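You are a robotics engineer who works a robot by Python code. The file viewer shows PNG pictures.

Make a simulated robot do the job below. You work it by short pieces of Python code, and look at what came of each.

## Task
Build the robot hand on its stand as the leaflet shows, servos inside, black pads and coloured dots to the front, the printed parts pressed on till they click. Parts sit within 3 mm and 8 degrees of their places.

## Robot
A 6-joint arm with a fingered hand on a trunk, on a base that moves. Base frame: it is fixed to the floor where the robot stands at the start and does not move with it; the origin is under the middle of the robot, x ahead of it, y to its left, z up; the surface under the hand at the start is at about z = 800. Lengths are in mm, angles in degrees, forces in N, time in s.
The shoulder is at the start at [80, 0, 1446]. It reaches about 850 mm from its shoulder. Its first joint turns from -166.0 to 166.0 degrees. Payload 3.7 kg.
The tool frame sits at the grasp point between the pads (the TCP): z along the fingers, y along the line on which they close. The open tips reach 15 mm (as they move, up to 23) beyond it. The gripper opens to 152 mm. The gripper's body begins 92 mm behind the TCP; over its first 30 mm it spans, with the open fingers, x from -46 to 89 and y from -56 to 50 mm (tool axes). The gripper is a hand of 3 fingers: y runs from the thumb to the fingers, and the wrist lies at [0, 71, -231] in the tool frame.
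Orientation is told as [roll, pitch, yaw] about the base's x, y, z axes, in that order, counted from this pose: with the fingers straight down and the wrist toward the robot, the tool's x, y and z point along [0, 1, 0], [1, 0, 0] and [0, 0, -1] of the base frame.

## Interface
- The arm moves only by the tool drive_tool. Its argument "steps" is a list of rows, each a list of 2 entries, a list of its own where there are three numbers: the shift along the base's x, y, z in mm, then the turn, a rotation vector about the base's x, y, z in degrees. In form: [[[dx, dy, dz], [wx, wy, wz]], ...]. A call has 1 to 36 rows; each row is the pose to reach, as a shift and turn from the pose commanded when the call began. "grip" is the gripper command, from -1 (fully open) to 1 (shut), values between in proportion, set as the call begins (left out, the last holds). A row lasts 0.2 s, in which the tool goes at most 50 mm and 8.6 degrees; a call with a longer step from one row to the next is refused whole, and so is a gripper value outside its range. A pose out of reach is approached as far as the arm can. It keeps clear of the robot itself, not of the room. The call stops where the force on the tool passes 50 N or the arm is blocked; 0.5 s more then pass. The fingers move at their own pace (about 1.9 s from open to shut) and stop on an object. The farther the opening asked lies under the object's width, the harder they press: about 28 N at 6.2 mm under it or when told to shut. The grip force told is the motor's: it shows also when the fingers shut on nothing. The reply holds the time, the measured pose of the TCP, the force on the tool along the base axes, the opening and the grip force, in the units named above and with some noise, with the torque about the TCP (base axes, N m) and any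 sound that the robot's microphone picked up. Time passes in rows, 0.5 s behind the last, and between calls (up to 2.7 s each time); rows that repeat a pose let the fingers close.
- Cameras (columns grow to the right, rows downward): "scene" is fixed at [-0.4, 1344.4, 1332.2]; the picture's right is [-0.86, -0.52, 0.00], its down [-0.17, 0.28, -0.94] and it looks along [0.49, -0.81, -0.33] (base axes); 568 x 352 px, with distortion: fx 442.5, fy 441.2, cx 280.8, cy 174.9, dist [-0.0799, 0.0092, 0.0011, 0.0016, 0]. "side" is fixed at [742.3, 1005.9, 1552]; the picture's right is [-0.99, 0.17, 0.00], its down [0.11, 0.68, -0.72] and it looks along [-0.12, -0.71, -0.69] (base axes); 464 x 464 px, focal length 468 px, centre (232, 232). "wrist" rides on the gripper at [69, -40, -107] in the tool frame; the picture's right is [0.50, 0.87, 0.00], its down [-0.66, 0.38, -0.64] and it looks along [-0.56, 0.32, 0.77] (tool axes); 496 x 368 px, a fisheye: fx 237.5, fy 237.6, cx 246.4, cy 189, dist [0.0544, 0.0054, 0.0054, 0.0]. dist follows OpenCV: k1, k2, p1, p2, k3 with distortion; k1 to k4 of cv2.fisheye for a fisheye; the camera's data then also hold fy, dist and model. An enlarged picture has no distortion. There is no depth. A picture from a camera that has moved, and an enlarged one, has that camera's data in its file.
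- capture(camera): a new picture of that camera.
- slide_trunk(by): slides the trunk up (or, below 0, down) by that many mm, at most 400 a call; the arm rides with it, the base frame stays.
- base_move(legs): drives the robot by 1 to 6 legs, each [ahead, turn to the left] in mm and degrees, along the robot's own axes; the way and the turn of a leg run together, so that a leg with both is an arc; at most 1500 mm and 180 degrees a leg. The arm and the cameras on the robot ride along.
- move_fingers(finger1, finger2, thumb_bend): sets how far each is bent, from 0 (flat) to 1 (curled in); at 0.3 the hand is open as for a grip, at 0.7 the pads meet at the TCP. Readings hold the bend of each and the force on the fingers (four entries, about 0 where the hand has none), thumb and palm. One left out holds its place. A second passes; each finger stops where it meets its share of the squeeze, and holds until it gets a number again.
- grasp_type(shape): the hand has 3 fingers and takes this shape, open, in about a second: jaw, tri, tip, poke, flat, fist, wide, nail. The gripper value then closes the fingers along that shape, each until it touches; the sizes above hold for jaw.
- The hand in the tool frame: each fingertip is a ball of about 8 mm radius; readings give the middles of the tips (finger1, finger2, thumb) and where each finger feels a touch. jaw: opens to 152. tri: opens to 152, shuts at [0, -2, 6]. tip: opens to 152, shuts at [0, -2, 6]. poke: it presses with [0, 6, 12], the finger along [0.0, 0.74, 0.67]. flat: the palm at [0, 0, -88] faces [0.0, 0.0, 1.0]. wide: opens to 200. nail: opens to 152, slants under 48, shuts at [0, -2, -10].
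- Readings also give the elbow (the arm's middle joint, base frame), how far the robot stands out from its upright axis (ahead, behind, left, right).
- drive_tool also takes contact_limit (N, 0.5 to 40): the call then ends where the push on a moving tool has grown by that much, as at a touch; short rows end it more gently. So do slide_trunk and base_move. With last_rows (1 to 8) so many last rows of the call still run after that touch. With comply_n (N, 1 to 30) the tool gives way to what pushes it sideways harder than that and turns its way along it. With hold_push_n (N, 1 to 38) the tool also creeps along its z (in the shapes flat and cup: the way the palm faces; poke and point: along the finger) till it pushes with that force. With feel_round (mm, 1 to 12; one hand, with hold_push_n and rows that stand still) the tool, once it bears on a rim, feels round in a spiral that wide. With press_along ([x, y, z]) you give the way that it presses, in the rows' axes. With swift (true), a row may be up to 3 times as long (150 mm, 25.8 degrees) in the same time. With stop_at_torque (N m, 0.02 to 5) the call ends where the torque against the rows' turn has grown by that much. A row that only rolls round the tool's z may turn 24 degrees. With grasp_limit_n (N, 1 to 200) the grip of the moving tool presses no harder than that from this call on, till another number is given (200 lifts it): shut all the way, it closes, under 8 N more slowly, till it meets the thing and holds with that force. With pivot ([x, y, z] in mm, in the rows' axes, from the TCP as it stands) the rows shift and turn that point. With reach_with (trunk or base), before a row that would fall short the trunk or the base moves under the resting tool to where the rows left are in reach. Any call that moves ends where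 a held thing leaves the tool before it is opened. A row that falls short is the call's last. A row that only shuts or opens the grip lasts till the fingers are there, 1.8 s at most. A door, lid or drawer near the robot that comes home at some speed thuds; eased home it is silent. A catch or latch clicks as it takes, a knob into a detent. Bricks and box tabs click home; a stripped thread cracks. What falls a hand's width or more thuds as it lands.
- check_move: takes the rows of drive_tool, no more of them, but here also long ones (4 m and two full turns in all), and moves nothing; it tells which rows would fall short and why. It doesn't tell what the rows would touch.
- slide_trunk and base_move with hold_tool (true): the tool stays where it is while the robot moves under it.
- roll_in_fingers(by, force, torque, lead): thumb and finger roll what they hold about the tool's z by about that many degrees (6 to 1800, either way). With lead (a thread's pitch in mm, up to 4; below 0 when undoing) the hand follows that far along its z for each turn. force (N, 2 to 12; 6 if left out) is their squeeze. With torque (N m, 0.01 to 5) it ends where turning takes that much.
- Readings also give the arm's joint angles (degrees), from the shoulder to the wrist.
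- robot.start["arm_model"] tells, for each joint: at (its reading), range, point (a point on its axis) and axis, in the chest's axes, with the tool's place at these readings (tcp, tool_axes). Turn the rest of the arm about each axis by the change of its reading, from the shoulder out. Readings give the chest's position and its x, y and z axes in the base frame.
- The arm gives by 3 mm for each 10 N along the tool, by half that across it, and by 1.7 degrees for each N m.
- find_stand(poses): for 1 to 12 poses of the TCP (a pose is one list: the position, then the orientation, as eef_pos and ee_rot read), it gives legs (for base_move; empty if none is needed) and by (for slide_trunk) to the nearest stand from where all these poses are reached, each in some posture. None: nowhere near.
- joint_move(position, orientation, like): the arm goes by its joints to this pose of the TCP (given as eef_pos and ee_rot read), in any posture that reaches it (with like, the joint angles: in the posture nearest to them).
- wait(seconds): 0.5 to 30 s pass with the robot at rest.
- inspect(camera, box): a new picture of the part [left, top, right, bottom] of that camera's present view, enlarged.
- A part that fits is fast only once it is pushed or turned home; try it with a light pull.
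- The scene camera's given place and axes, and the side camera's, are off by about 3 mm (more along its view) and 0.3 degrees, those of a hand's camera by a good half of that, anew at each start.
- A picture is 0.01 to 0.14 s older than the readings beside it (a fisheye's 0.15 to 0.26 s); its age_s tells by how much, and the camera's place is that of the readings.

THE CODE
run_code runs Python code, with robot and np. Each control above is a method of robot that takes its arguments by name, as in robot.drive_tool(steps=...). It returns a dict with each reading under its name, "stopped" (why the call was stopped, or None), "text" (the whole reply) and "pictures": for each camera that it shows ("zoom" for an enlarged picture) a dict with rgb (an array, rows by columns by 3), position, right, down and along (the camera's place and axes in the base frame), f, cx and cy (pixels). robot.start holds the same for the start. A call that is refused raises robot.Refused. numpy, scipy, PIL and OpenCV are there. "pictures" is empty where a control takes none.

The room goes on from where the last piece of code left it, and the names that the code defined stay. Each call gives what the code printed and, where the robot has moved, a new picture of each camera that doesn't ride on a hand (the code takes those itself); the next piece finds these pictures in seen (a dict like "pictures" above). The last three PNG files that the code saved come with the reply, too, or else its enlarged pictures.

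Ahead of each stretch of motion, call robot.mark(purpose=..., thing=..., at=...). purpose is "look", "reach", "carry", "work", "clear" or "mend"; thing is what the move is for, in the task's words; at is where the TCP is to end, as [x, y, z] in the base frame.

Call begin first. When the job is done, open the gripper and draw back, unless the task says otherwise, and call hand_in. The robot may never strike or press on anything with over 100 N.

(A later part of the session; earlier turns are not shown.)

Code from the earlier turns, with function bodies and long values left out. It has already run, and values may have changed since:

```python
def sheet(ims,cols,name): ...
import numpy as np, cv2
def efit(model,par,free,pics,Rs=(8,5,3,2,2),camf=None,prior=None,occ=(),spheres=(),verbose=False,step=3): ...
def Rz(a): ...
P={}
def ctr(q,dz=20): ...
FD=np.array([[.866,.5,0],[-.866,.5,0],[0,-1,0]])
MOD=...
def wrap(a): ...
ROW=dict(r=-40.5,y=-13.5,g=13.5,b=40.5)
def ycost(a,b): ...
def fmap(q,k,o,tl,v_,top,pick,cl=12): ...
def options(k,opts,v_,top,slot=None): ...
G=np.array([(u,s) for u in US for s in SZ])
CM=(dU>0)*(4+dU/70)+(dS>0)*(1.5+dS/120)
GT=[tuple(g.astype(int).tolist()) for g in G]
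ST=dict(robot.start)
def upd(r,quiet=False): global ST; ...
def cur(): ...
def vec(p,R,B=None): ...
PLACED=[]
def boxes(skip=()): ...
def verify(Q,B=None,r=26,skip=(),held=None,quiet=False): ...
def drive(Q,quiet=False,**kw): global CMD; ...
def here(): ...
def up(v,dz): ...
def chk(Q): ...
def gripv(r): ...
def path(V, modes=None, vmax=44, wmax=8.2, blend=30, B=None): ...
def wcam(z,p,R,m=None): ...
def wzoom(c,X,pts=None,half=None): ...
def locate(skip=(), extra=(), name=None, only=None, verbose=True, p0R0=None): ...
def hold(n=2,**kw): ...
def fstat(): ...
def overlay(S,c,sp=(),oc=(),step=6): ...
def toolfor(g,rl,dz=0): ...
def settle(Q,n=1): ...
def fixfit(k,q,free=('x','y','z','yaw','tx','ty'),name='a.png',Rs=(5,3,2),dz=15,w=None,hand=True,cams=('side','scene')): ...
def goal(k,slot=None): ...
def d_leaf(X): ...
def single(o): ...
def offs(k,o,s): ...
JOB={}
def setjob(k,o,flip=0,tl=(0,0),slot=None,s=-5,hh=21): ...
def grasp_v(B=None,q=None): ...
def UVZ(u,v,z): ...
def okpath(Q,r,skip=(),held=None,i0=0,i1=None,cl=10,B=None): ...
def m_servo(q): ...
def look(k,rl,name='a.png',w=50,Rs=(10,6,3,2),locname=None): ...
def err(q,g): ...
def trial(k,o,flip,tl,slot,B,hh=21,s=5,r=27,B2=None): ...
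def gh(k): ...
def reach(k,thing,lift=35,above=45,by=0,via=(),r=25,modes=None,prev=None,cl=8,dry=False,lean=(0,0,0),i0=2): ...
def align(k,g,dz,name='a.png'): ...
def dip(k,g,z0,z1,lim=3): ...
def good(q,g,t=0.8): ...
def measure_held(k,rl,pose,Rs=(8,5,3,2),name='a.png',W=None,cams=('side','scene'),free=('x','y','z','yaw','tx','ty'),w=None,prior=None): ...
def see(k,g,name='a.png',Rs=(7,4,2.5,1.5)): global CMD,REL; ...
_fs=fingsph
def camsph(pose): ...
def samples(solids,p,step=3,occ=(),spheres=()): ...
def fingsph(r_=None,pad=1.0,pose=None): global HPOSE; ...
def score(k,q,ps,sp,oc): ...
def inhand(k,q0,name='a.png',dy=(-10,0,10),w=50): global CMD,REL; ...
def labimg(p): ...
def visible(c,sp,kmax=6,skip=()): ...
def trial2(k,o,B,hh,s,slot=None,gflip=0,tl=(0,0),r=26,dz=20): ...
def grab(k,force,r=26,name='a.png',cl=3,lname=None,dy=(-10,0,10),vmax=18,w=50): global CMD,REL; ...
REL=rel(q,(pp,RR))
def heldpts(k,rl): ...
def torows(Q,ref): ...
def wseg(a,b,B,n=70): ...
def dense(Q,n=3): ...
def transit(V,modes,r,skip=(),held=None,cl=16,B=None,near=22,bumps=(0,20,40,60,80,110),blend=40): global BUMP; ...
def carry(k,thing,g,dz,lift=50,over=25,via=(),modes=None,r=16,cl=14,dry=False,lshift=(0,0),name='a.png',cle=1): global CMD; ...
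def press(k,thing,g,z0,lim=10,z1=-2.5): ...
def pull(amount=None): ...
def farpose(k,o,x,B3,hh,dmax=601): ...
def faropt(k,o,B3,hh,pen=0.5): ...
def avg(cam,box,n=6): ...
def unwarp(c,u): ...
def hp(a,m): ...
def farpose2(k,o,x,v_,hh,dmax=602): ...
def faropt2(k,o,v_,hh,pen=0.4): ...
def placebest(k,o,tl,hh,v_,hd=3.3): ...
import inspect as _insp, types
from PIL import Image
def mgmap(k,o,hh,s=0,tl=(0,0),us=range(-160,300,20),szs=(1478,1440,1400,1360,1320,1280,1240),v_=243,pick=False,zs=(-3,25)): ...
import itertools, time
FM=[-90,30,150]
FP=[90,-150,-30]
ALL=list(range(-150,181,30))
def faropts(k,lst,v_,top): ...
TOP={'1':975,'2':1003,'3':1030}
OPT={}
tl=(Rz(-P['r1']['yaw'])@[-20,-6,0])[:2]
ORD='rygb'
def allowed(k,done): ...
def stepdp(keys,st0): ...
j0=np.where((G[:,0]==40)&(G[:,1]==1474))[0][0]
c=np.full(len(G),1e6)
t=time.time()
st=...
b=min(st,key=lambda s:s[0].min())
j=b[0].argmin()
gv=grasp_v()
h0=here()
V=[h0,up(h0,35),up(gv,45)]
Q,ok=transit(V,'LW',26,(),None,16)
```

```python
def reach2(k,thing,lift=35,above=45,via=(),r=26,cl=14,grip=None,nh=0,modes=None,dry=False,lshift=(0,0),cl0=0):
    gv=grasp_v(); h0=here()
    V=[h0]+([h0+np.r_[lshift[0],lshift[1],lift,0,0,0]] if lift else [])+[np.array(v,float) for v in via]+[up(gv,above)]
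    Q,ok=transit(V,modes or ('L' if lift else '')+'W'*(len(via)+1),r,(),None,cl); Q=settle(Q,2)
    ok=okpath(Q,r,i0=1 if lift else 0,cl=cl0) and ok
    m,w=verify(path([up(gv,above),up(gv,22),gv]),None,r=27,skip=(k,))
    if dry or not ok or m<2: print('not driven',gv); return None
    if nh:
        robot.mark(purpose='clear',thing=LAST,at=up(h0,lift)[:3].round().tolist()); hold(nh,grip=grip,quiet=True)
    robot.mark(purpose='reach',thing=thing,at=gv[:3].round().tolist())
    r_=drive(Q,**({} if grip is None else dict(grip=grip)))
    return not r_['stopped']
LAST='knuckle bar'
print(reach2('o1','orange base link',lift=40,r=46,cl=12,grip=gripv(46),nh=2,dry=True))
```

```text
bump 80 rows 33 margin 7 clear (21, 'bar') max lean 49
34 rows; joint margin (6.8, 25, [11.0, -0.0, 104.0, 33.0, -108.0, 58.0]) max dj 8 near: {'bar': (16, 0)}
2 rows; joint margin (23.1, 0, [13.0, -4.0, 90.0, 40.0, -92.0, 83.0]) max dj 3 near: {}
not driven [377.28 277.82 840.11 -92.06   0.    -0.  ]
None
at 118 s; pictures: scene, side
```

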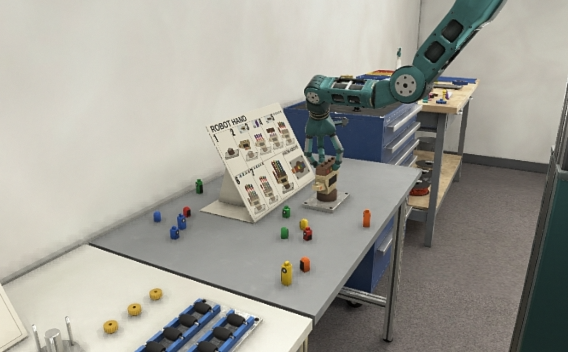

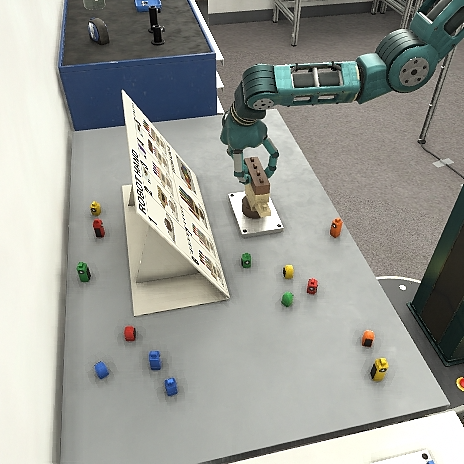

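```python
print(reach2('o1','orange base link',lift=40,r=46,cl=12,grip=gripv(46),nh=2)); fstat()
q=fixfit('bar',P['bar'],name='a.png'); print(err(q,goal('bar')))
```

```text
bump 80 rows 33 margin 7 clear (21, 'bar') max lean 49
34 rows; joint margin (6.8, 25, [11.0, -0.0, 104.0, 33.0, -108.0, 58.0]) max dj 8 near: {'bar': (16, 0)}
2 rows; joint margin (23.1, 0, [13.0, -4.0, 90.0, 40.0, -92.0, 83.0]) max dj 3 near: {}
t=126.1 pos=[375.7, 277.2, 882.4] rot=[0.0, 0.2, -91.9] F=[0.5, 0.5, -0.1] T=[0.02, 0.01, 0.0] w=76.4 gf=0.1 stop=None {'mean force': [-0.37, -0.01, -0.01], "joints allow a turn about the tool's z of": [70.0, -30.0]}
True
tips [[39.7, 23.5, 6.2], [-41.0, 22.5, 6.1], [0.2, -47.0, 5.2]] r [46.1 46.8 47. ] ff [0.0, 0.0, 0.1, 0.0, 0.0, 0.0] bend [0.5, 0.5, 0.5] {}
err x=0.0 y=-0.5 dz=-0.1 yaw=-0.2 tilt=-0.0,-0.1 q=[  0.19   0.9  462.  ]
at 126 s; pictures: scene, side, a.png
```

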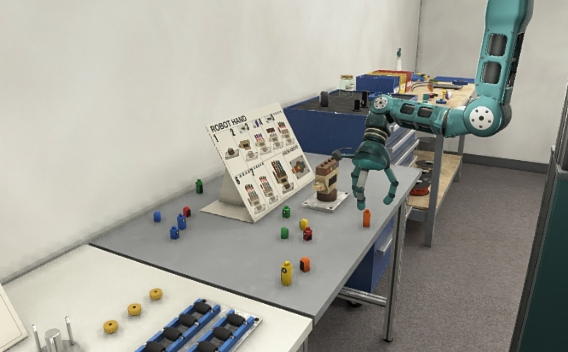

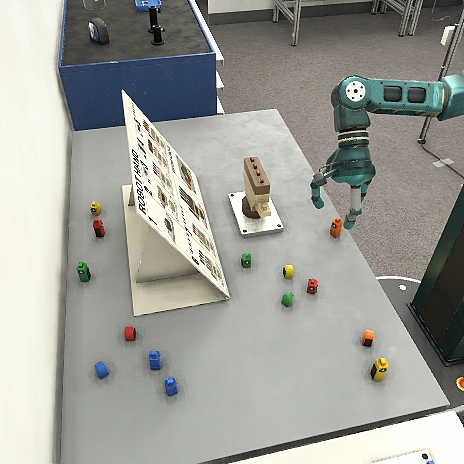

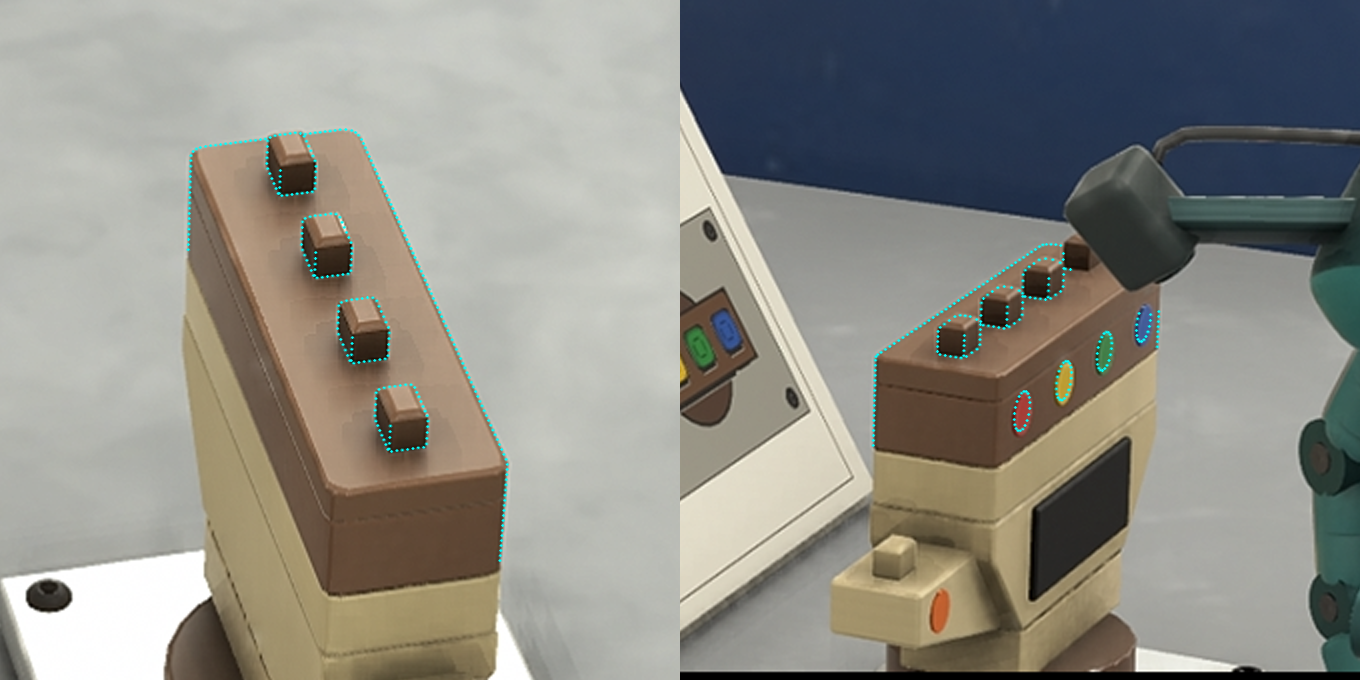

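```python
JOB['s']=-1
q=grab('o1',16,r=27,cl=3)
```

```text
locate d [-1.9   0.99 -1.66 -0.05 -0.04 -0.09] true [373.8 278.2 880.7] o1:0.04
part refit 0.0 -0.0 0.3 [  0.29   0.69 708.  ]
6 rows; joint margin (19.5, 0, [13.0, -5.0, 96.0, 40.0, -96.0, 85.0]) max dj 4 near: {}
aim [378.16 278.29 840.11 -91.79   0.    -0.  ]
t=129.6 pos=[380.9, 277.7, 842.2] rot=[0.1, 0.3, -91.8] F=[-0.1, 1.1, 0.0] T=[0.03, 0.01, 0.01] w=14.9 gf=11.3 stop=None {'mean force': [-0.12, 0.17, 0.19], 'touch': [[8.8, 6.8, 6.1], [-9.8, 5.8, 6.0], [-0.6, -8.4, 5.9]]}
tips [[15.1, 7.9, 6.0], [-14.8, 9.2, 5.8], [-0.8, -13.7, 5.7]] r [17.  17.4 13.7] ff [10.0, 10.6, 0.0, 0.1, 10.5, 0.0] bend [0.66, 0.65, 0.67] {'touch': [[8.8, 6.8, 6.1], [-9.8, 5.8, 6.0], [-0.6, -8.4, 5.9]]}
nothing visible
in hand: err x=1.0 y=-2.5 dz=0.1 yaw=-4.5 tilt=1.6,0.5 q=[  0.21   0.85 766.  ] scores [36. 34. 29. 28.]
rel [-2.6  2.7 42. ]
at 130 s; pictures: scene, side, a.png
```

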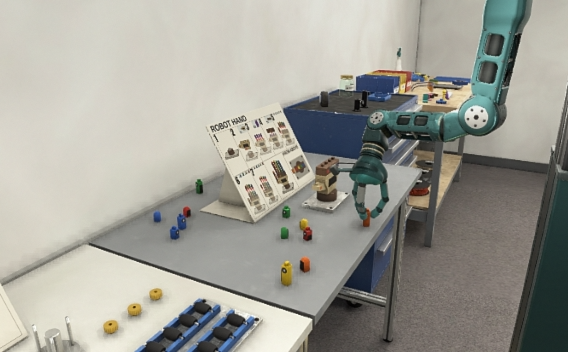

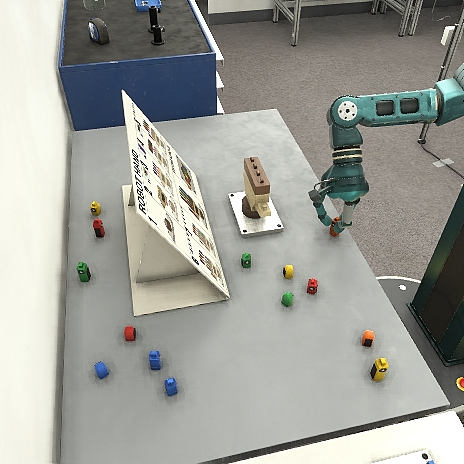

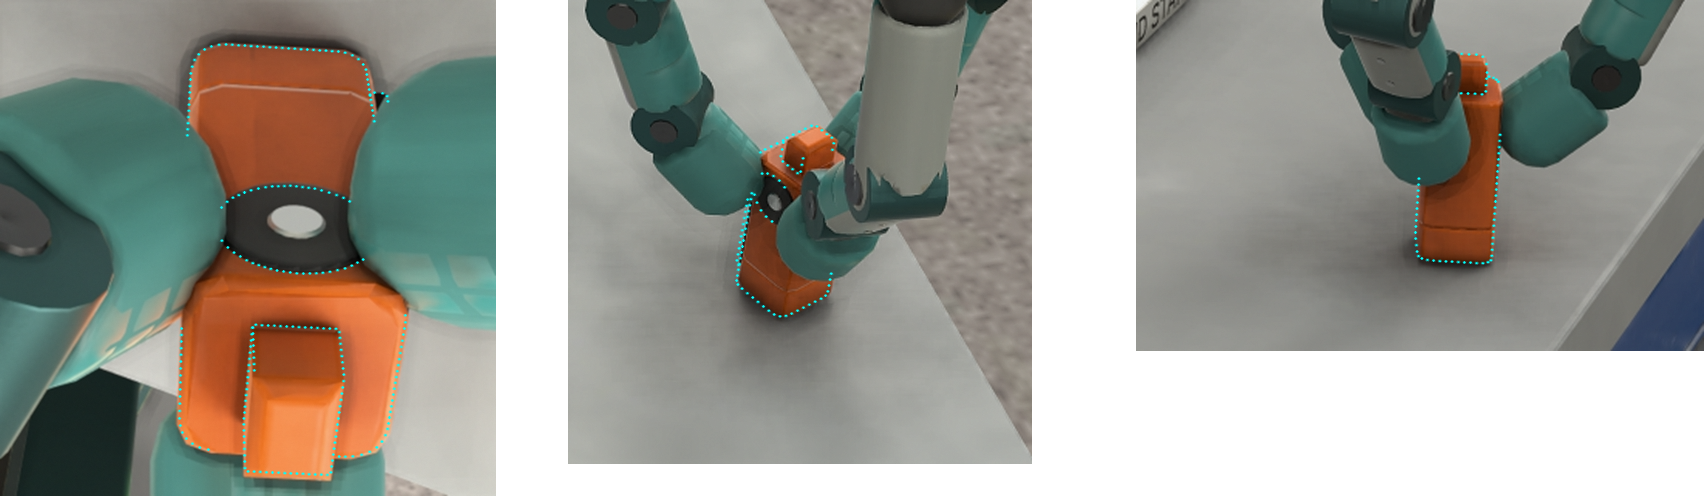

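```python
g=goal('o1'); print(g)
tv=vec(*toolfor(g,REL,0)); 
for r in (17,20,22,24,27):
    print(r,verify([up(tv,d) for d in (-2,0,5,11,20,30)],None,r,('o1',),None,quiet=True)[1])
carry('o1','orange base link',g,11,lift=45,over=30,dry=True)
Image.new('RGB',(8,8)).save('a.png')
```

```text
{'x': np.float64(542.9188357601125), 'y': np.float64(253.1813695950235), 'z': np.float64(881.4), 'yaw': 183.05}
17 {'leaf': (114, 0), 'wall': (377, 5), 'table': (290, 0), 'col': (143, 2), 'r1': (313, 0), 'y1': (342, 0), 'g1': (346, 0), 'b1': (356, 0), 'r2': (162, 0), 'y2': (345, 0), 'g2': (104, 0), 'b2': (380, 0), 'o3': (294, 0), 'r3': (356, 0), 'y3': (124, 0), 'g3': (174, 0), 'b3': (435, 0), 'bar': (-5, 0), 'ledge': (18, 0), 'palm': (6, 0), 'stand': (61, 0)}
20 {'leaf': (113, 0), 'wall': (377, 5), 'table': (290, 0), 'col': (143, 2), 'r1': (312, 0), 'y1': (342, 0), 'g1': (346, 0), 'b1': (356, 0), 'r2': (161, 0), 'y2': (345, 0), 'g2': (102, 0), 'b2': (379, 0), 'o3': (294, 0), 'r3': (355, 0), 'y3': (123, 0), 'g3': (172, 0), 'b3': (434, 0), 'bar': (-4, 3), 'ledge': (18, 0), 'palm': (5, 0), 'stand': (61, 0)}
22 {'leaf': (113, 0), 'wall': (376, 0), 'table': (290, 0), 'col': (143, 2), 'r1': (312, 0), 'y1': (342, 0), 'g1': (346, 0), 'b1': (356, 0), 'r2': (159, 0), 'y2': (345, 0), 'g2': (102, 0), 'b2': (379, 0), 'o3': (294, 0), 'r3': (355, 0), 'y3': (122, 0), 'g3': (171, 0), 'b3': (434, 0), 'bar': (-4, 3), 'ledge': (19, 0), 'palm': (5, 0), 'stand': (60, 0)}
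24 {'leaf': (113, 0), 'wall': (376, 0), 'table': (290, 0), 'col': (143, 2), 'r1': (312, 0), 'y1': (341, 0), 'g1': (346, 0), 'b1': (356, 0), 'r2': (158, 0), 'y2': (345, 0), 'g2': (101, 0), 'b2': (379, 0), 'o3': (293, 0), 'r3': (354, 0), 'y3': (121, 0), 'g3': (170, 0), 'b3': (434, 0), 'bar': (-4, 0), 'ledge': (19, 0), 'palm': (5, 0), 'stand': (60, 0)}
27 {'leaf': (113, 0), 'wall': (376, 5), 'table': (290, 0), 'col': (143, 2), 'r1': (312, 0), 'y1': (341, 0), 'g1': (345, 0), 'b1': (355, 0), 'r2': (157, 0), 'y2': (344, 0), 'g2': (99, 0), 'b2': (379, 0), 'o3': (293, 0), 'r3': (353, 0), 'y3': (120, 0), 'g3': (168, 0), 'b3': (433, 0), 'bar': (-4, 0), 'ledge': (20, 0), 'palm': (4, 0), 'stand': (59, 0)}
bump 110 rows 38 margin 7 clear (1, 'h_bar') max lean 56
38 rows; joint margin (7.0, 3, [11.0, -1.0, 107.0, 33.0, -108.0, 57.0]) max dj 8 near: {'bar': (-5, 35), 'h_bar': (0, 32), 'h_ledge': (3, 35), 'h_palm': (13, 37), 'palm': (18, 35)}
target [545.45 249.83 934.36 157.5   -0.14   1.45]
not driven
at 130 s; pictures: scene, side, a.png
```

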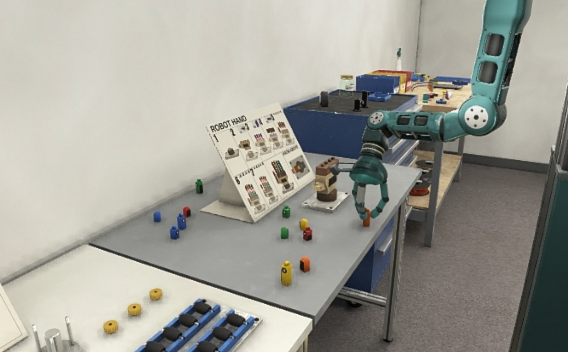

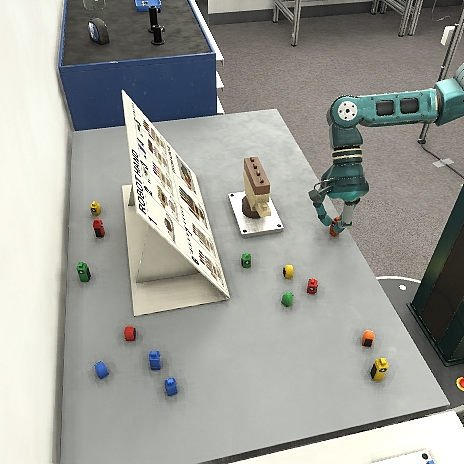

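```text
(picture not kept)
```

```python
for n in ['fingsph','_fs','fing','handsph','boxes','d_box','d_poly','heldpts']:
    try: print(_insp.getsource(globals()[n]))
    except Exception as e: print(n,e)
bx=boxes(('o1',)); print(type(bx)); print([ (b if not isinstance(bx,dict) else (b,bx[b])) for b in bx][-5:])
p,R=toolfor(g,REL,0); sp=fingsph(ST,1,(p,R)); sp=np.array([np.r_[s[0],s[1]] if len(s)==2 else s for s in sp]); print(sp.shape)
Rg=Rz(183.05); c0=np.array([P['palm']['x'],P['palm']['y'],0])
L=(sp[:,:3]-c0)@Rg
def drb(L,a,b,z0,z1,c=3):
    dx=np.maximum(np.abs(L[:,0])-(a/2-c),0); dy=np.maximum(np.abs(L[:,1])-(b/2-c),0); dh=np.maximum(np.hypot(dx,dy)-c,0); dz=np.maximum(np.maximum(L[:,2]-z1,z0-L[:,2]),0); return np.hypot(dh,dz)
d=drb(L,33.8,110,880,928.4)-sp[:,3]
for i in np.argsort(d)[:10]: print(i,L[i].round(1),sp[i,3].round(1),d[i].round(1))
Image.new('RGB',(8,8)).save('a.png')
```

```text
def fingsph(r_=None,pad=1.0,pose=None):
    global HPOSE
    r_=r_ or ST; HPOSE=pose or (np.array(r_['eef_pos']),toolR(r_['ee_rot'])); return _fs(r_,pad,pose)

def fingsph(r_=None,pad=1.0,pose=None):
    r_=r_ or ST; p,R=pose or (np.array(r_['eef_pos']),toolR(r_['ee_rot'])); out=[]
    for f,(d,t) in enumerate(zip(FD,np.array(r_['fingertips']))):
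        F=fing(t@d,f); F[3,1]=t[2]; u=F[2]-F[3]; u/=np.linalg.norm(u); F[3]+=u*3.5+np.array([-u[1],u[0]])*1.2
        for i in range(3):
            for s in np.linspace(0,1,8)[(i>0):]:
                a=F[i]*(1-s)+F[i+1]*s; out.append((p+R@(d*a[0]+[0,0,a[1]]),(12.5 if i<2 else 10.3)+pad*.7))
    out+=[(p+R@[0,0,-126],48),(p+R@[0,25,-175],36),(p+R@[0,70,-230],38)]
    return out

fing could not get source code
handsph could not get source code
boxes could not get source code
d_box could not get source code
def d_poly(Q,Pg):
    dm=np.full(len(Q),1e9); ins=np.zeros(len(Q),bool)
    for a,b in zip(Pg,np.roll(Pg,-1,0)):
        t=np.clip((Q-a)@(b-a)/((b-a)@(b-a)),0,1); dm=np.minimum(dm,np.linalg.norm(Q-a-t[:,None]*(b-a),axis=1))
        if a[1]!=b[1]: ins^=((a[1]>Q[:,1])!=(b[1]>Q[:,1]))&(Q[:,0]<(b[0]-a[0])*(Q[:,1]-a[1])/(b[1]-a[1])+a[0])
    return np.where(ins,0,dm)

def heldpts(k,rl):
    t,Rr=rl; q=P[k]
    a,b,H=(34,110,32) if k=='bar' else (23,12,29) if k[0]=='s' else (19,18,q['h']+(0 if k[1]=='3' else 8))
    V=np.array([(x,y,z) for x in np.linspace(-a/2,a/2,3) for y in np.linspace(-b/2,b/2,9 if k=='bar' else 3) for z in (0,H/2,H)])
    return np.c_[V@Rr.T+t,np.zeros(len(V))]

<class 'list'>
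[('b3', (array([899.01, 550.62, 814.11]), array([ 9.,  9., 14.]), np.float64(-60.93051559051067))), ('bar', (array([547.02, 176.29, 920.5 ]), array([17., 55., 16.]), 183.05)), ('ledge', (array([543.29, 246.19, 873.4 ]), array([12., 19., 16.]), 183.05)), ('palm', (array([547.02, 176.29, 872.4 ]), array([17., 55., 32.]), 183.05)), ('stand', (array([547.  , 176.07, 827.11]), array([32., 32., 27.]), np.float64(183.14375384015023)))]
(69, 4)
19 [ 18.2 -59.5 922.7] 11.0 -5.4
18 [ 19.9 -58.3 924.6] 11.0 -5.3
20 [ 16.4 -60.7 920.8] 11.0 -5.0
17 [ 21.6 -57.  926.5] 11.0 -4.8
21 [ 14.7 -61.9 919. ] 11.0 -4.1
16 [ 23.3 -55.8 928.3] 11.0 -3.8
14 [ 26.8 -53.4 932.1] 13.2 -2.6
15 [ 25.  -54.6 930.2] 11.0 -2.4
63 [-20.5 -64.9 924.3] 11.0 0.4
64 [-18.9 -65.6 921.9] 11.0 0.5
at 130 s; pictures: a.png
```

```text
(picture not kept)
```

```python
Ws=[robot.capture(camera='wrist')['pictures']['wrist'] for i in range(6)]
print(np.array([w['position'] for w in Ws]).round(2)); print(robot.capture(camera='wrist').keys())
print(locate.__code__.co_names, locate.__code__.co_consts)
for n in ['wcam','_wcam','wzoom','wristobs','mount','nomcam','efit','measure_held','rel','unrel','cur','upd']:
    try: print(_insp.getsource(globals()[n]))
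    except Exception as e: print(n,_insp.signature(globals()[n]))
Image.new('RGB',(8,8)).save('a.png')
```

```text
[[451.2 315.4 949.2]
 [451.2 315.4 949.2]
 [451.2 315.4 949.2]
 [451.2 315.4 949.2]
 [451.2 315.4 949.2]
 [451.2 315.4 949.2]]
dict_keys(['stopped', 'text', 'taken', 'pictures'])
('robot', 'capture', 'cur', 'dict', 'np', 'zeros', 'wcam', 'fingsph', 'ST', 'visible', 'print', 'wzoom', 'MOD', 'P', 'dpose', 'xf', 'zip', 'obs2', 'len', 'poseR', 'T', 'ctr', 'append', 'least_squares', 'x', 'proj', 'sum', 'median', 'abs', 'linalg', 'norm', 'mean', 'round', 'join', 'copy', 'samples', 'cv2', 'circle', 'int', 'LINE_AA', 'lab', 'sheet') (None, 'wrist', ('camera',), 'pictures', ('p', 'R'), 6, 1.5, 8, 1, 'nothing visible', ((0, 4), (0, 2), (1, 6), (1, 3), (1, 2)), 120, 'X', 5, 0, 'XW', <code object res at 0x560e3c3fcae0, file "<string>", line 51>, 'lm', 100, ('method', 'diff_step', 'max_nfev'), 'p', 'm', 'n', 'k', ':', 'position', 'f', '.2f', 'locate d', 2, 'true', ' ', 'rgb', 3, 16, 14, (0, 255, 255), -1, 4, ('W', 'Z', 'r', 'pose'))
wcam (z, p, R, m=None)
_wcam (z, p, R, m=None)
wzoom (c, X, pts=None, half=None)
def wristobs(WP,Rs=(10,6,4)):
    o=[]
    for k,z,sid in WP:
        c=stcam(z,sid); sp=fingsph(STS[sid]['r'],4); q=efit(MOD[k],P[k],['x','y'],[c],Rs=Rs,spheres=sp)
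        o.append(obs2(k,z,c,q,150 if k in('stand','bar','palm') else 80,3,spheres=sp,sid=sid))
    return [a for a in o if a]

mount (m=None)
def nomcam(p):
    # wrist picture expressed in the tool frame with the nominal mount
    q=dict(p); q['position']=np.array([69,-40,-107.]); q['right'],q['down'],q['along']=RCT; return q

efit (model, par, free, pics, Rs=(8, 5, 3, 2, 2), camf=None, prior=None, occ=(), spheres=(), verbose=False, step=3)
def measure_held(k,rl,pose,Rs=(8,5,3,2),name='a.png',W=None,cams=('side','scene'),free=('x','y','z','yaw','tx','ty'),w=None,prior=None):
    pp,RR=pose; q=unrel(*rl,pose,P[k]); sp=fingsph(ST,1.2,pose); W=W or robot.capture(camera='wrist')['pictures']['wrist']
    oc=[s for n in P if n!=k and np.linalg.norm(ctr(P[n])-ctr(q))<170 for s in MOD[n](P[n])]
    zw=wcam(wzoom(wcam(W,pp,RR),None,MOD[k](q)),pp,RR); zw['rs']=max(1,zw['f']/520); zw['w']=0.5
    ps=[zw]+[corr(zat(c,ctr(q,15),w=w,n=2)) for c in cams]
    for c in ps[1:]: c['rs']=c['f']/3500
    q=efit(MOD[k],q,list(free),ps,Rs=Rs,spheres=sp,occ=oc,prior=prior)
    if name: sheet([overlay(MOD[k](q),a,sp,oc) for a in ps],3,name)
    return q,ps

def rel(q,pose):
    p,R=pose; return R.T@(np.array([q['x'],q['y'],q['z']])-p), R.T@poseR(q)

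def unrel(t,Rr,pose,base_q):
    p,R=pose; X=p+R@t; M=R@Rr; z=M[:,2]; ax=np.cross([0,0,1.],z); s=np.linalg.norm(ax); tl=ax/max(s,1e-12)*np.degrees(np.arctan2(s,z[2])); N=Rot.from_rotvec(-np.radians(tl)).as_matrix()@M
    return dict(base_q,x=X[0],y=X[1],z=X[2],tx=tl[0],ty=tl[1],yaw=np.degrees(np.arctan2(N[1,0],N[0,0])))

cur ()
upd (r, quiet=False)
at 130 s; pictures: a.png
```

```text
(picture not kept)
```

```python
def rloc(k,name='a.png',Rs=(8,4,2)):
    # part pose in the frame of the present reading, height fixed by the table
    pp,RR=cur(); W=robot.capture(camera='wrist')['pictures']['wrist']; sp=fingsph(ST,1.5,(pp,RR)); q0=dict(P[k],tx=0,ty=0)
    oc=[s for n in P if n!=k and np.linalg.norm(ctr(P[n])-ctr(q0))<170 for s in MOD[n](P[n])]
    zw=wcam(wzoom(wcam(W,pp,RR),None,MOD[k](q0)),pp,RR); zw['rs']=max(1,zw['f']/520)
    q=efit(MOD[k],q0,['x','y','yaw'],[zw],Rs=Rs,spheres=sp,occ=oc,prior={'yaw':(q0['yaw'],3)})
    q2=efit(MOD[k],q,['x','y','z','yaw'],[zw],Rs=(3,2),spheres=sp,occ=oc)
    print('seen from hand:',err(q,q0),'| free z:',err(q2,q0))
    if name: sheet([overlay(MOD[k](q),zw,sp,oc)],1,name)
    return q
P['o1'].update(x=q['x'],y=q['y'],yaw=q['yaw'])
setjob('o1',-30,0,(0,0),None,s=3,hh=35.5)
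gv=grasp_v(); print(gv,here())
robot.mark(purpose='mend',thing='orange base link',at=gv[:3].round().tolist())
h0=here(); r_=drive(np.array([h0,h0,(h0+gv)/2,gv,gv]),grip=gripv(25)); fstat()
q=rloc('o1'); q1=fixfit('o1',P['o1'],free=('x','y','yaw'),name='b.png'); print(err(q1,P['o1']))
```

```text
[375.52 274.11 841.61 -96.24   0.    -0.  ] [380.9  277.7  842.2  -91.8    0.3   -0.11]
t=131.9 pos=[375.3, 274.0, 842.0] rot=[0.1, -0.4, -96.1] F=[0.7, -0.4, -0.4] T=[0.0, -0.01, 0.05] w=32.3 gf=0.0 stop=None {"joints allow a turn about the tool's z of": [70.0, -50.0]}
tips [[21.5, 11.9, 5.7], [-21.6, 13.5, 6.2], [-0.1, -24.3, 5.7]] r [24.6 25.5 24.3] ff [0.0, 0.0, 0.0, 0.0, 0.0, 0.0] bend [0.61, 0.61, 0.62] {}
seen from hand: err x=1.0 y=-0.5 dz=0.0 yaw=0.1 tilt=0.0,0.0 q=[  0.46   0.7  747.  ] | free z: err x=1.9 y=-0.1 dz=2.0 yaw=0.5 tilt=0.0,0.0 q=[  0.14   0.94 735.  ]
err x=-0.1 y=0.6 dz=0.0 yaw=0.2 tilt=0.0,0.0 q=[  0.26   0.93 205.  ]
at 132 s; pictures: scene, side, a.png, b.png
```

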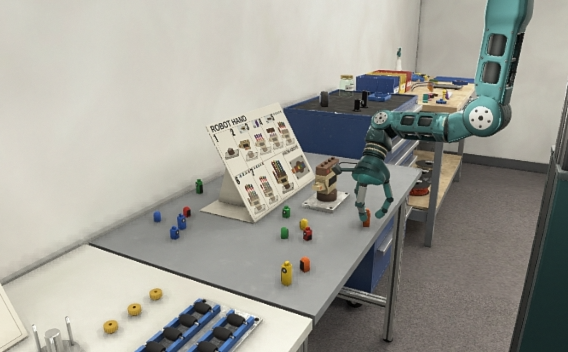

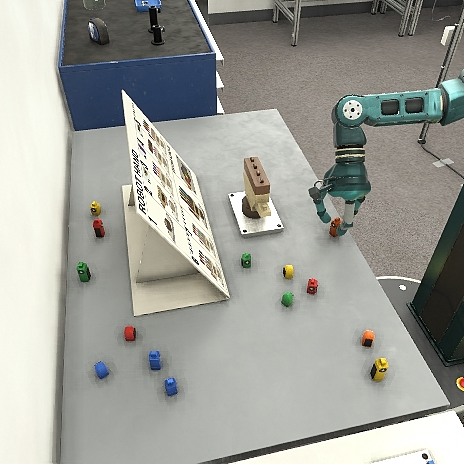

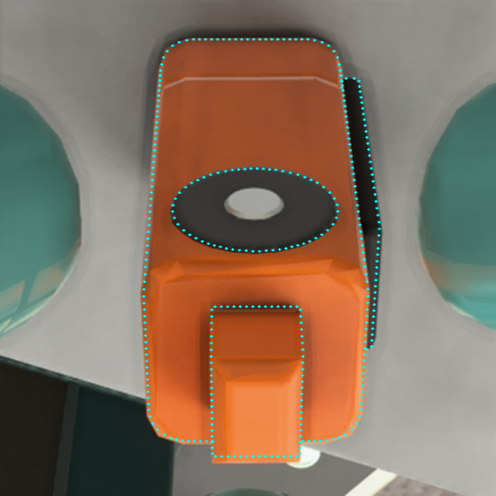

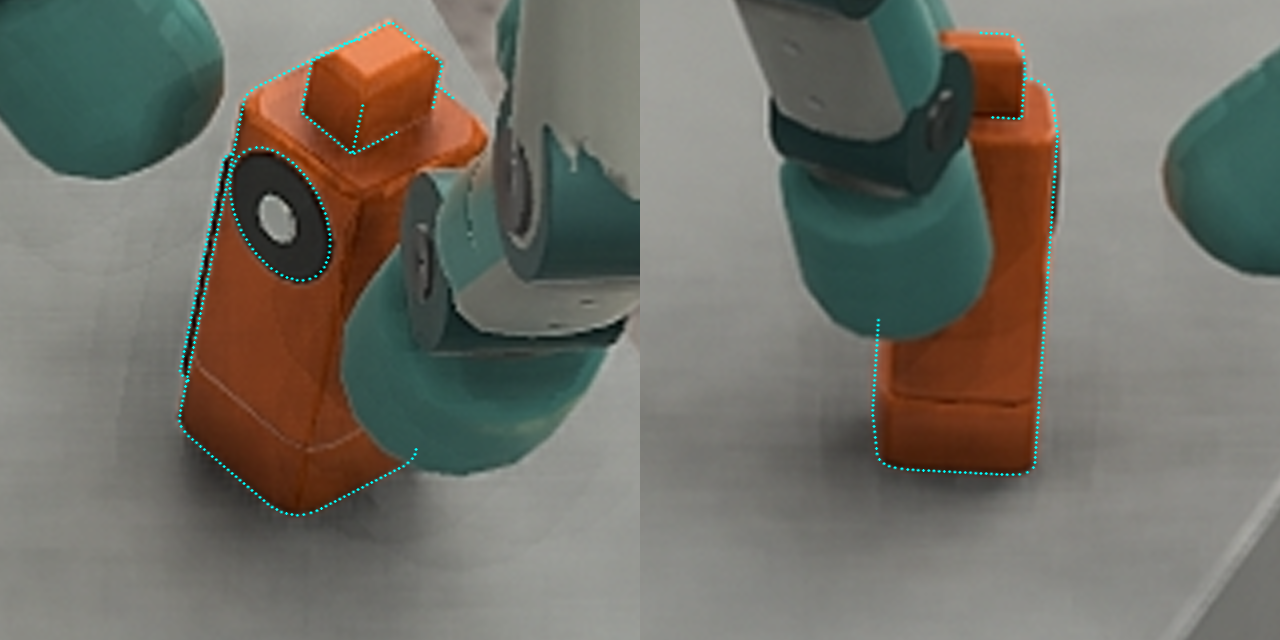

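```python
DOFF=np.array([-1.9,0.5,-2.0])
_locate=locate
def locate(skip=(),extra=(),name=None,only=None,verbose=True,p0R0=None):
    global DOFF
    pp,RR,L=_locate(skip=skip,extra=extra,name=name,only=only,verbose=verbose,p0R0=p0R0)
    if L is None: pp=cur()[0]+DOFF; RR=cur()[1]
    else: DOFF=pp-cur()[0]
    return pp,RR,L
JOB['s']=4.5
robot.mark(purpose='reach',thing='orange base link',at=here()[:3].round().tolist())
hold(1,grip=1,grasp_limit_n=18,quiet=True); upd(robot.wait(seconds=0.5)); fstat()
q=inhand('o1',P['o1'])
def fgap(g,rl,dzs=(0,),skip=(),dr=0):
    # least gap between the (visual) fingers and what is built so far
    out={}
    S=dict(ST); T=np.array(ST['fingertips']); S['fingertips']=(T+dr*np.array(FD)).tolist()
    for dz in dzs:
        p,R=toolfor(g,rl,dz); sp=np.array([np.r_[s[0],s[1]] for s in _fs(S,0,(p,R))])
        for n in PLACED:
            if n[0]=='s' or n in skip: continue
            q=P[n]; L=(sp[:,:3]-[q['x'],q['y'],q['z']])@Rz(q['yaw'])
            d=drb(L,q['a'],q.get('b',17.8),0,q['h'])
            if n[1] in '12': d=np.minimum(d,drb(L,7,10,0,q['h']+8,0))
            if n=='bar':
                for y in ROW.values(): d=np.minimum(d,drb(L-[0,y,0],7,10,0,32,0))
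            d=d-sp[:,3]; out[n]=min(out.get(n,99),round(float(d.min()),1))
    return {a:b for a,b in out.items() if b<25}
print(fgap(goal('o1'),REL,(0,5,11,20)),fgap(goal('o1'),REL,(0,5,11,20),dr=7))
```

```text
t=133.5 pos=[375.3, 274.1, 842.1] rot=[0.1, -0.4, -96.1] F=[-0.3, 0.3, -0.1] T=[0.0, 0.0, 0.0] w=17.9 gf=12.5 stop=None {'mean force': [0.07, -0.19, 0.27], 'touch': [[12.2, 4.1, 7.6], [-3.0, 1.7, 5.3], [2.7, -11.5, 6.0]]}
tips [[14.8, 7.8, 5.3], [-7.1, 3.8, 4.5], [-0.4, -17.5, 5.0]] r [16.7  8.  17.5] ff [13.2, 11.4, 0.0, 0.0, 12.8, 0.0] bend [0.66, 0.71, 0.65] {'touch': [[12.2, 4.1, 7.6], [-3.0, 1.7, 5.3], [2.7, -11.5, 6.0]]}
nothing visible
in hand: err x=-3.1 y=2.4 dz=1.2 yaw=-0.1 tilt=1.5,6.6 q=[  0.2    0.87 883.  ] scores [ 13. -10. -15. -81.]
rel [ 1.4 -3.6 38.8]
{'palm': 11.8, 'bar': 6.0} {'palm': 10.9, 'bar': 6.6}
at 134 s; pictures: scene, side, a.png
```

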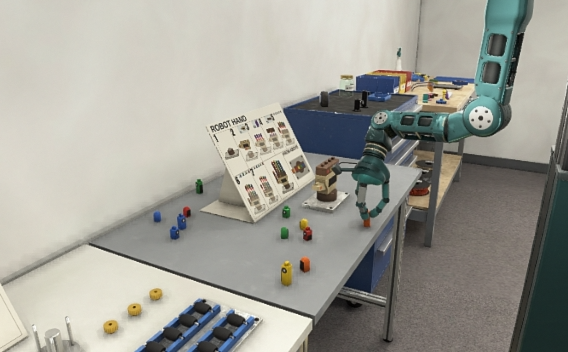

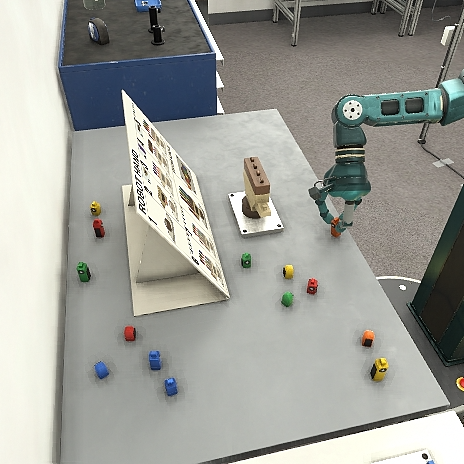

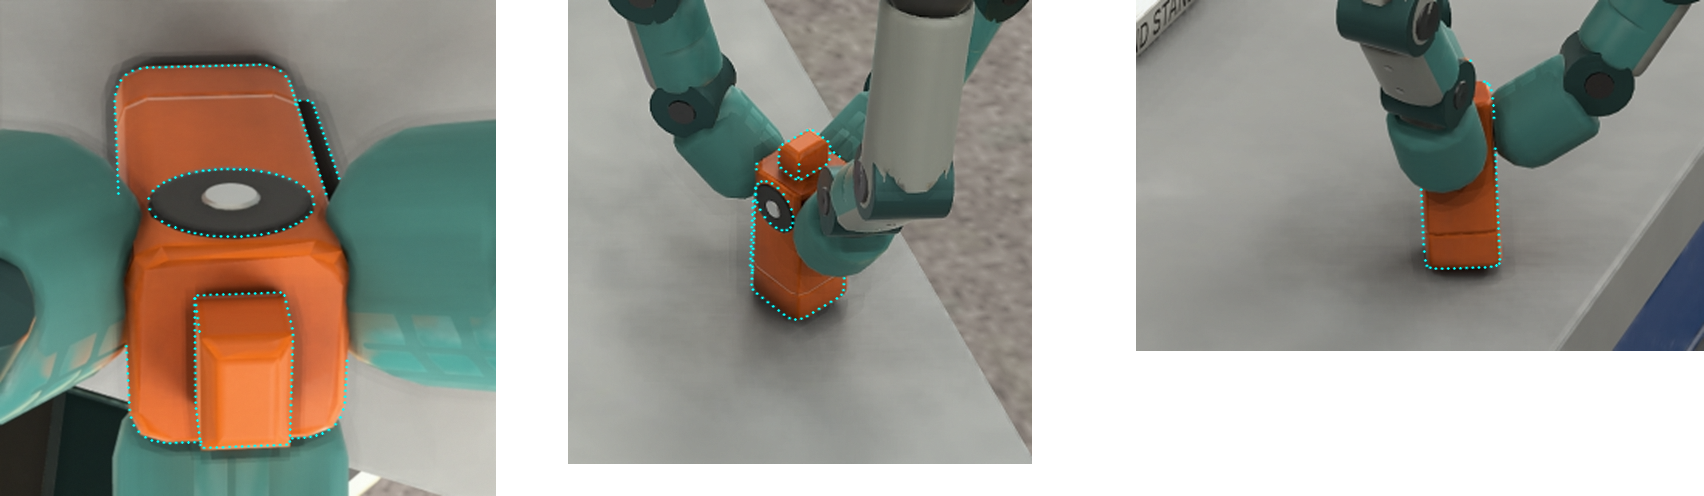

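```python
g=goal('o1')
for over in (40,60):
    carry('o1','orange base link',g,11,lift=45,over=over,dry=True,cle=-2)
tv=vec(*toolfor(g,REL,11)); h0=here()
Q,ok=transit([h0,up(h0,45),up(tv,60),tv],'LWL',16,('o1',),heldpts('o1',REL),14); print(Q[::2].round(0))
Image.new('RGB',(8,8)).save('a.png')
```

```text
bump 110 rows 39 margin 7 clear (11, 'h_bar') max lean 58
39 rows; joint margin (7.0, 3, [10.0, -3.0, 109.0, 34.0, -108.0, 62.0]) max dj 8 near: {'h_ledge': (3, 36), 'h_bar': (5, 33), 'bar': (7, 38), 'h_palm': (13, 35), 'palm': (20, 36), 'ledge': (27, 36)}
target [543.17 259.78 930.81 153.23  -5.58   4.15]
not driven
bump 80 rows 38 margin 7 clear (22, 'h_bar') max lean 53
38 rows; joint margin (6.8, 3, [10.0, -3.0, 107.0, 33.0, -108.0, 60.0]) max dj 8 near: {'h_ledge': (3, 35), 'bar': (7, 37), 'h_bar': (13, 33), 'h_palm': (13, 34), 'palm': (20, 35), 'ledge': (27, 35)}
target [543.17 259.78 930.81 153.23  -5.58   4.15]
not driven
bump 80 rows 38 margin 7 clear (22, 'h_bar') max lean 53
[[ 373.  275.  864.  -96.   -0.   -0.]
 [ 377.  277.  904.  -82.   -1.   -4.]
 [ 405.  274.  922.  -68.   -2.  -12.]
 [ 442.  268.  942.  -56.   -3.  -23.]
 [ 478.  261.  965.  -43.   -4.  -33.]
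 [ 511.  253.  991.  -29.   -4.  -42.]
 [ 538.  244. 1017.  -13.   -4.  -49.]
 [ 558.  234. 1038.    3.   -3.  -52.]
 [ 569.  225. 1052.   19.   -2.  -52.]
 [ 570.  217. 1057.   35.   -1.  -49.]
 [ 562.  211. 1054.   50.   -1.  -42.]
 [ 548.  207. 1046.   64.   -1.  -33.]
 [ 528.  205. 1037.   76.   -2.  -22.]
 [ 507.  205. 1029.   88.   -3.  -12.]
 [ 491.  207. 1023.  101.   -4.   -2.]
 [ 497.  216. 1016.  116.   -5.    3.]
 [ 518.  232. 1006.  132.   -5.    4.]
 [ 538.  253.  992.  149.   -5.    4.]
 [ 543.  260.  940.  153.   -6.    4.]]
at 134 s; pictures: scene, side, a.png
```

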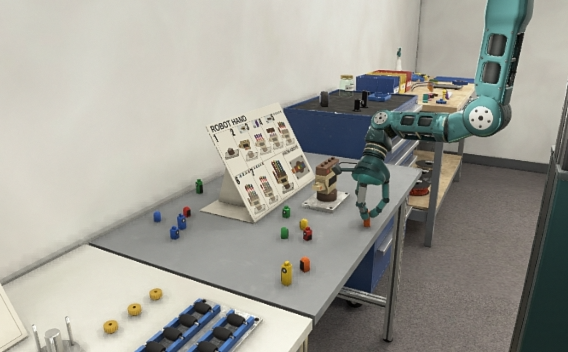

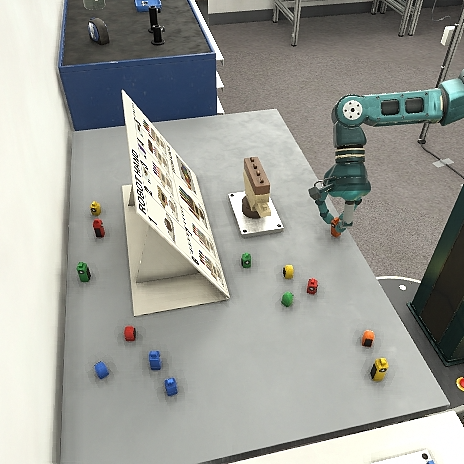

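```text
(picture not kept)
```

```python
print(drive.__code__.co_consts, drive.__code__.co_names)
if 36 in drive.__code__.co_consts:
    q=carry('o1','orange base link',g,12,lift=40,over=55,cle=0)
```

```text
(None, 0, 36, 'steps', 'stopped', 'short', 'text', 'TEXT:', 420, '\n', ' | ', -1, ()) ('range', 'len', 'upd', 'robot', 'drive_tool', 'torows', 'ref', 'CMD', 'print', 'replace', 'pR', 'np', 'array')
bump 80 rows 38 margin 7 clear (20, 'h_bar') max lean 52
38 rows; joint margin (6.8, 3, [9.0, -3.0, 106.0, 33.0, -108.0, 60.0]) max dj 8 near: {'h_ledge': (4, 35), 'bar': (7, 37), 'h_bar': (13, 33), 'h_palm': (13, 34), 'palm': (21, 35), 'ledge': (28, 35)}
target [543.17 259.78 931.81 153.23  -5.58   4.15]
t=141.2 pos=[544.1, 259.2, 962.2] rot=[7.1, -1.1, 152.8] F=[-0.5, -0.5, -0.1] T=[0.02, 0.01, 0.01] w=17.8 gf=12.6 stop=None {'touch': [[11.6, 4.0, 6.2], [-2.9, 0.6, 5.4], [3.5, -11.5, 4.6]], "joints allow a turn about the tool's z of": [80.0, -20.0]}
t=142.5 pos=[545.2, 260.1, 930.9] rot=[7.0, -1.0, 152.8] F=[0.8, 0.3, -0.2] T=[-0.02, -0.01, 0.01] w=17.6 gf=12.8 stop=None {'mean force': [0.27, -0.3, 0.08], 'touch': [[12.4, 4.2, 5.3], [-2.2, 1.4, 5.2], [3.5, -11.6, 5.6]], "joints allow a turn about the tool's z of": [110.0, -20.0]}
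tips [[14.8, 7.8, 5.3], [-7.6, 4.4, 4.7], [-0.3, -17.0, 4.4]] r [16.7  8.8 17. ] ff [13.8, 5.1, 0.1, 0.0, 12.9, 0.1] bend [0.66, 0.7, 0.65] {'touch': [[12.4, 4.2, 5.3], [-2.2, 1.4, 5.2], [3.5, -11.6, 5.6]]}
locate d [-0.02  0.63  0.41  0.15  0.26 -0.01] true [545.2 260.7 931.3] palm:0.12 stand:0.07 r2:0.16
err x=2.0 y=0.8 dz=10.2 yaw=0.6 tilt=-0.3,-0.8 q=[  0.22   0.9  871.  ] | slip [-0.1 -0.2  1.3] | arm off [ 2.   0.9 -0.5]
at 143 s; pictures: scene, side, a.png
```

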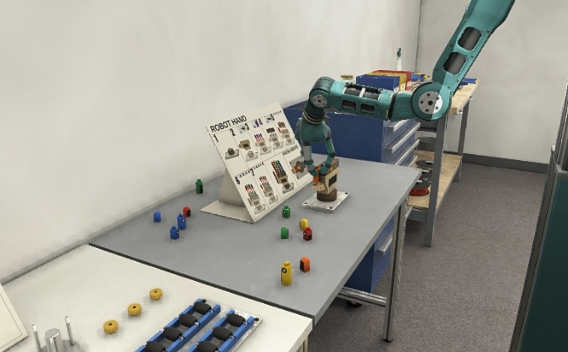

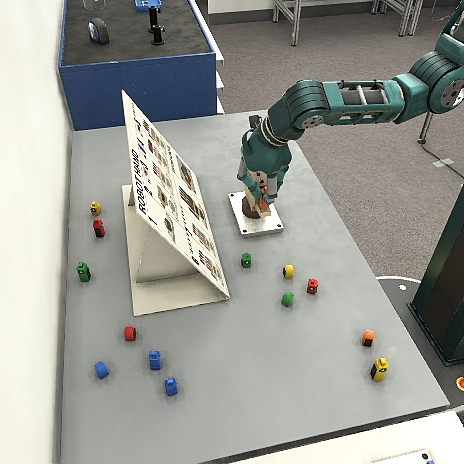

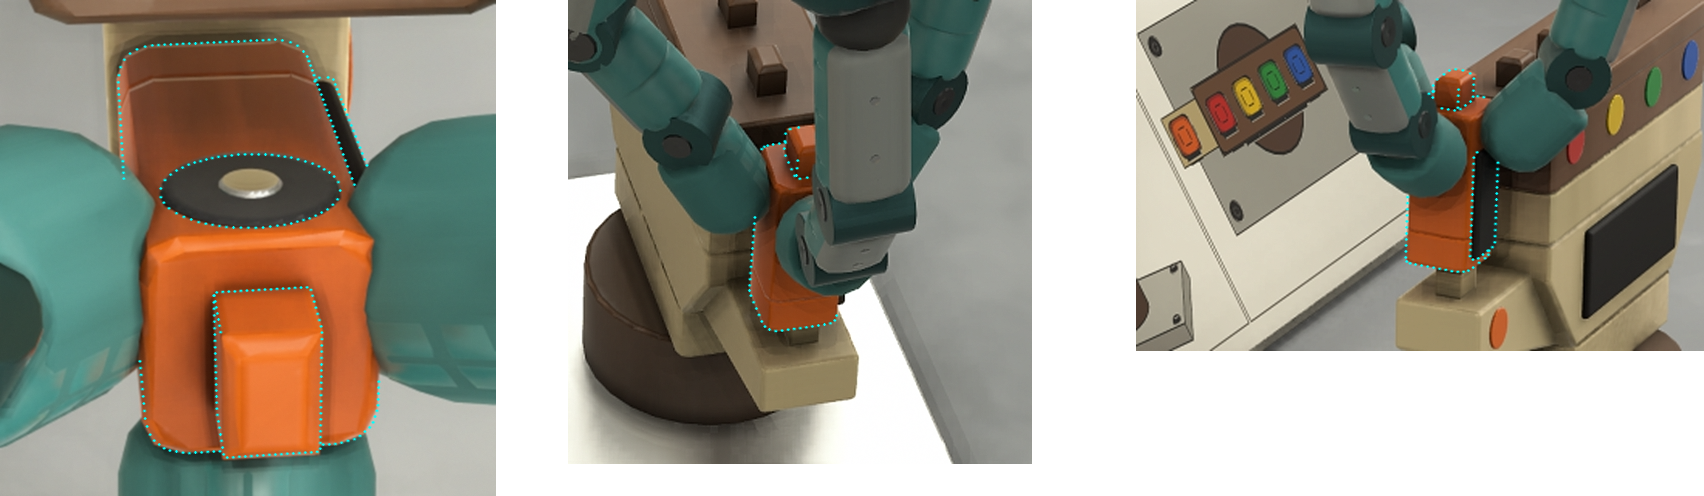

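```python
q=align('o1',g,10)
```

```text
locate d [-0.74  1.29 -0.91  0.17  0.14  0.08] true [543.1 258.8 930.9] bar:0.13 stand:0.08 r2:0.16
err x=-0.4 y=-1.3 dz=9.6 yaw=-0.2 tilt=-0.6,-0.5 q=[  0.17   0.97 804.  ] | slip [ 0.2 -0.3  0.2] | arm off [-0.8 -0.9 -0.2]
at 144 s; pictures: scene, side, a.png
```

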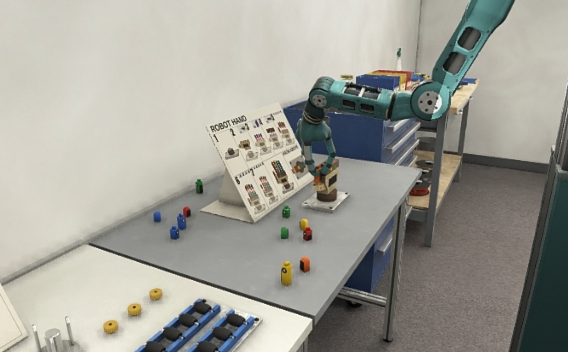

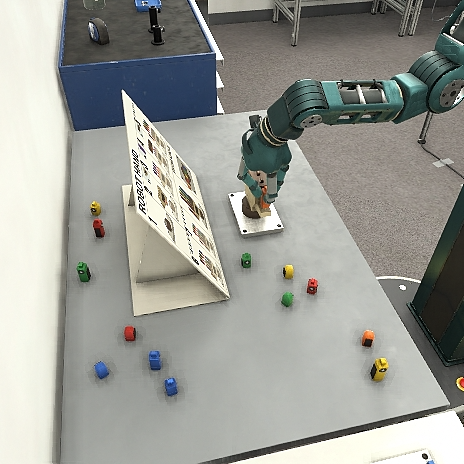

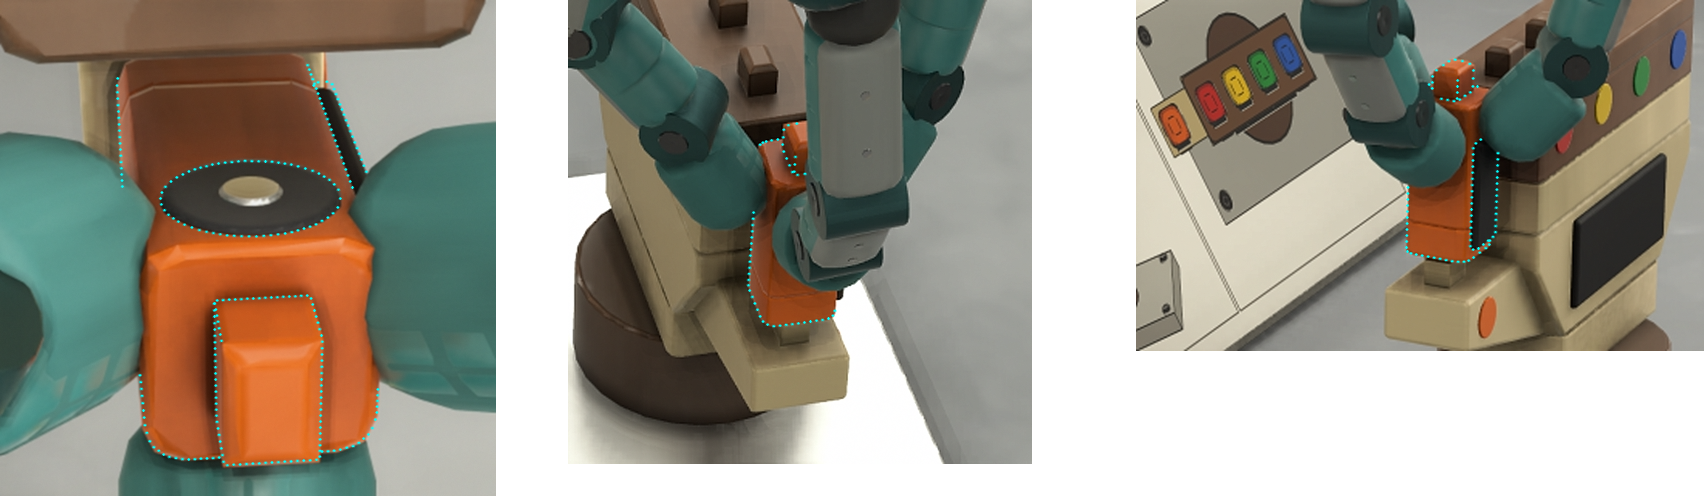

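```python
g2_=dict(g,y=g['y']-0.4)
r=press('o1','orange base link',g2_,9.5,lim=10)
q=see('o1',g)
```

```text
press: [544.8, 258.6, 921.6] F [-0.9, 1.2, 3.6] heard snap stop  seat tcp [543.8 259.2 921.3]
tips [[14.8, 7.8, 5.3], [-7.1, 4.2, 3.1], [-0.3, -17.0, 4.4]] r [16.7  8.2 17. ] ff [20.1, 9.0, 0.0, 0.0, 17.5, 0.0] bend [0.66, 0.7, 0.65] {'touch': [[13.9, 4.5, 8.0], [-2.0, 1.3, 5.4], [2.3, -12.3, 5.5]]}
locate d [-1.21  0.88  1.01  0.03  0.05  0.04] true [543.6 259.5 922.6] r2:0.15
err x=-0.0 y=-0.5 dz=1.3 yaw=-0.4 tilt=-0.8,-0.2 q=[  0.18   0.94 753.  ] | slip [ 0.2 -0.3  0. ] | arm off [-0.2  0.2  3.8]
at 146 s; pictures: scene, side, a.png
```

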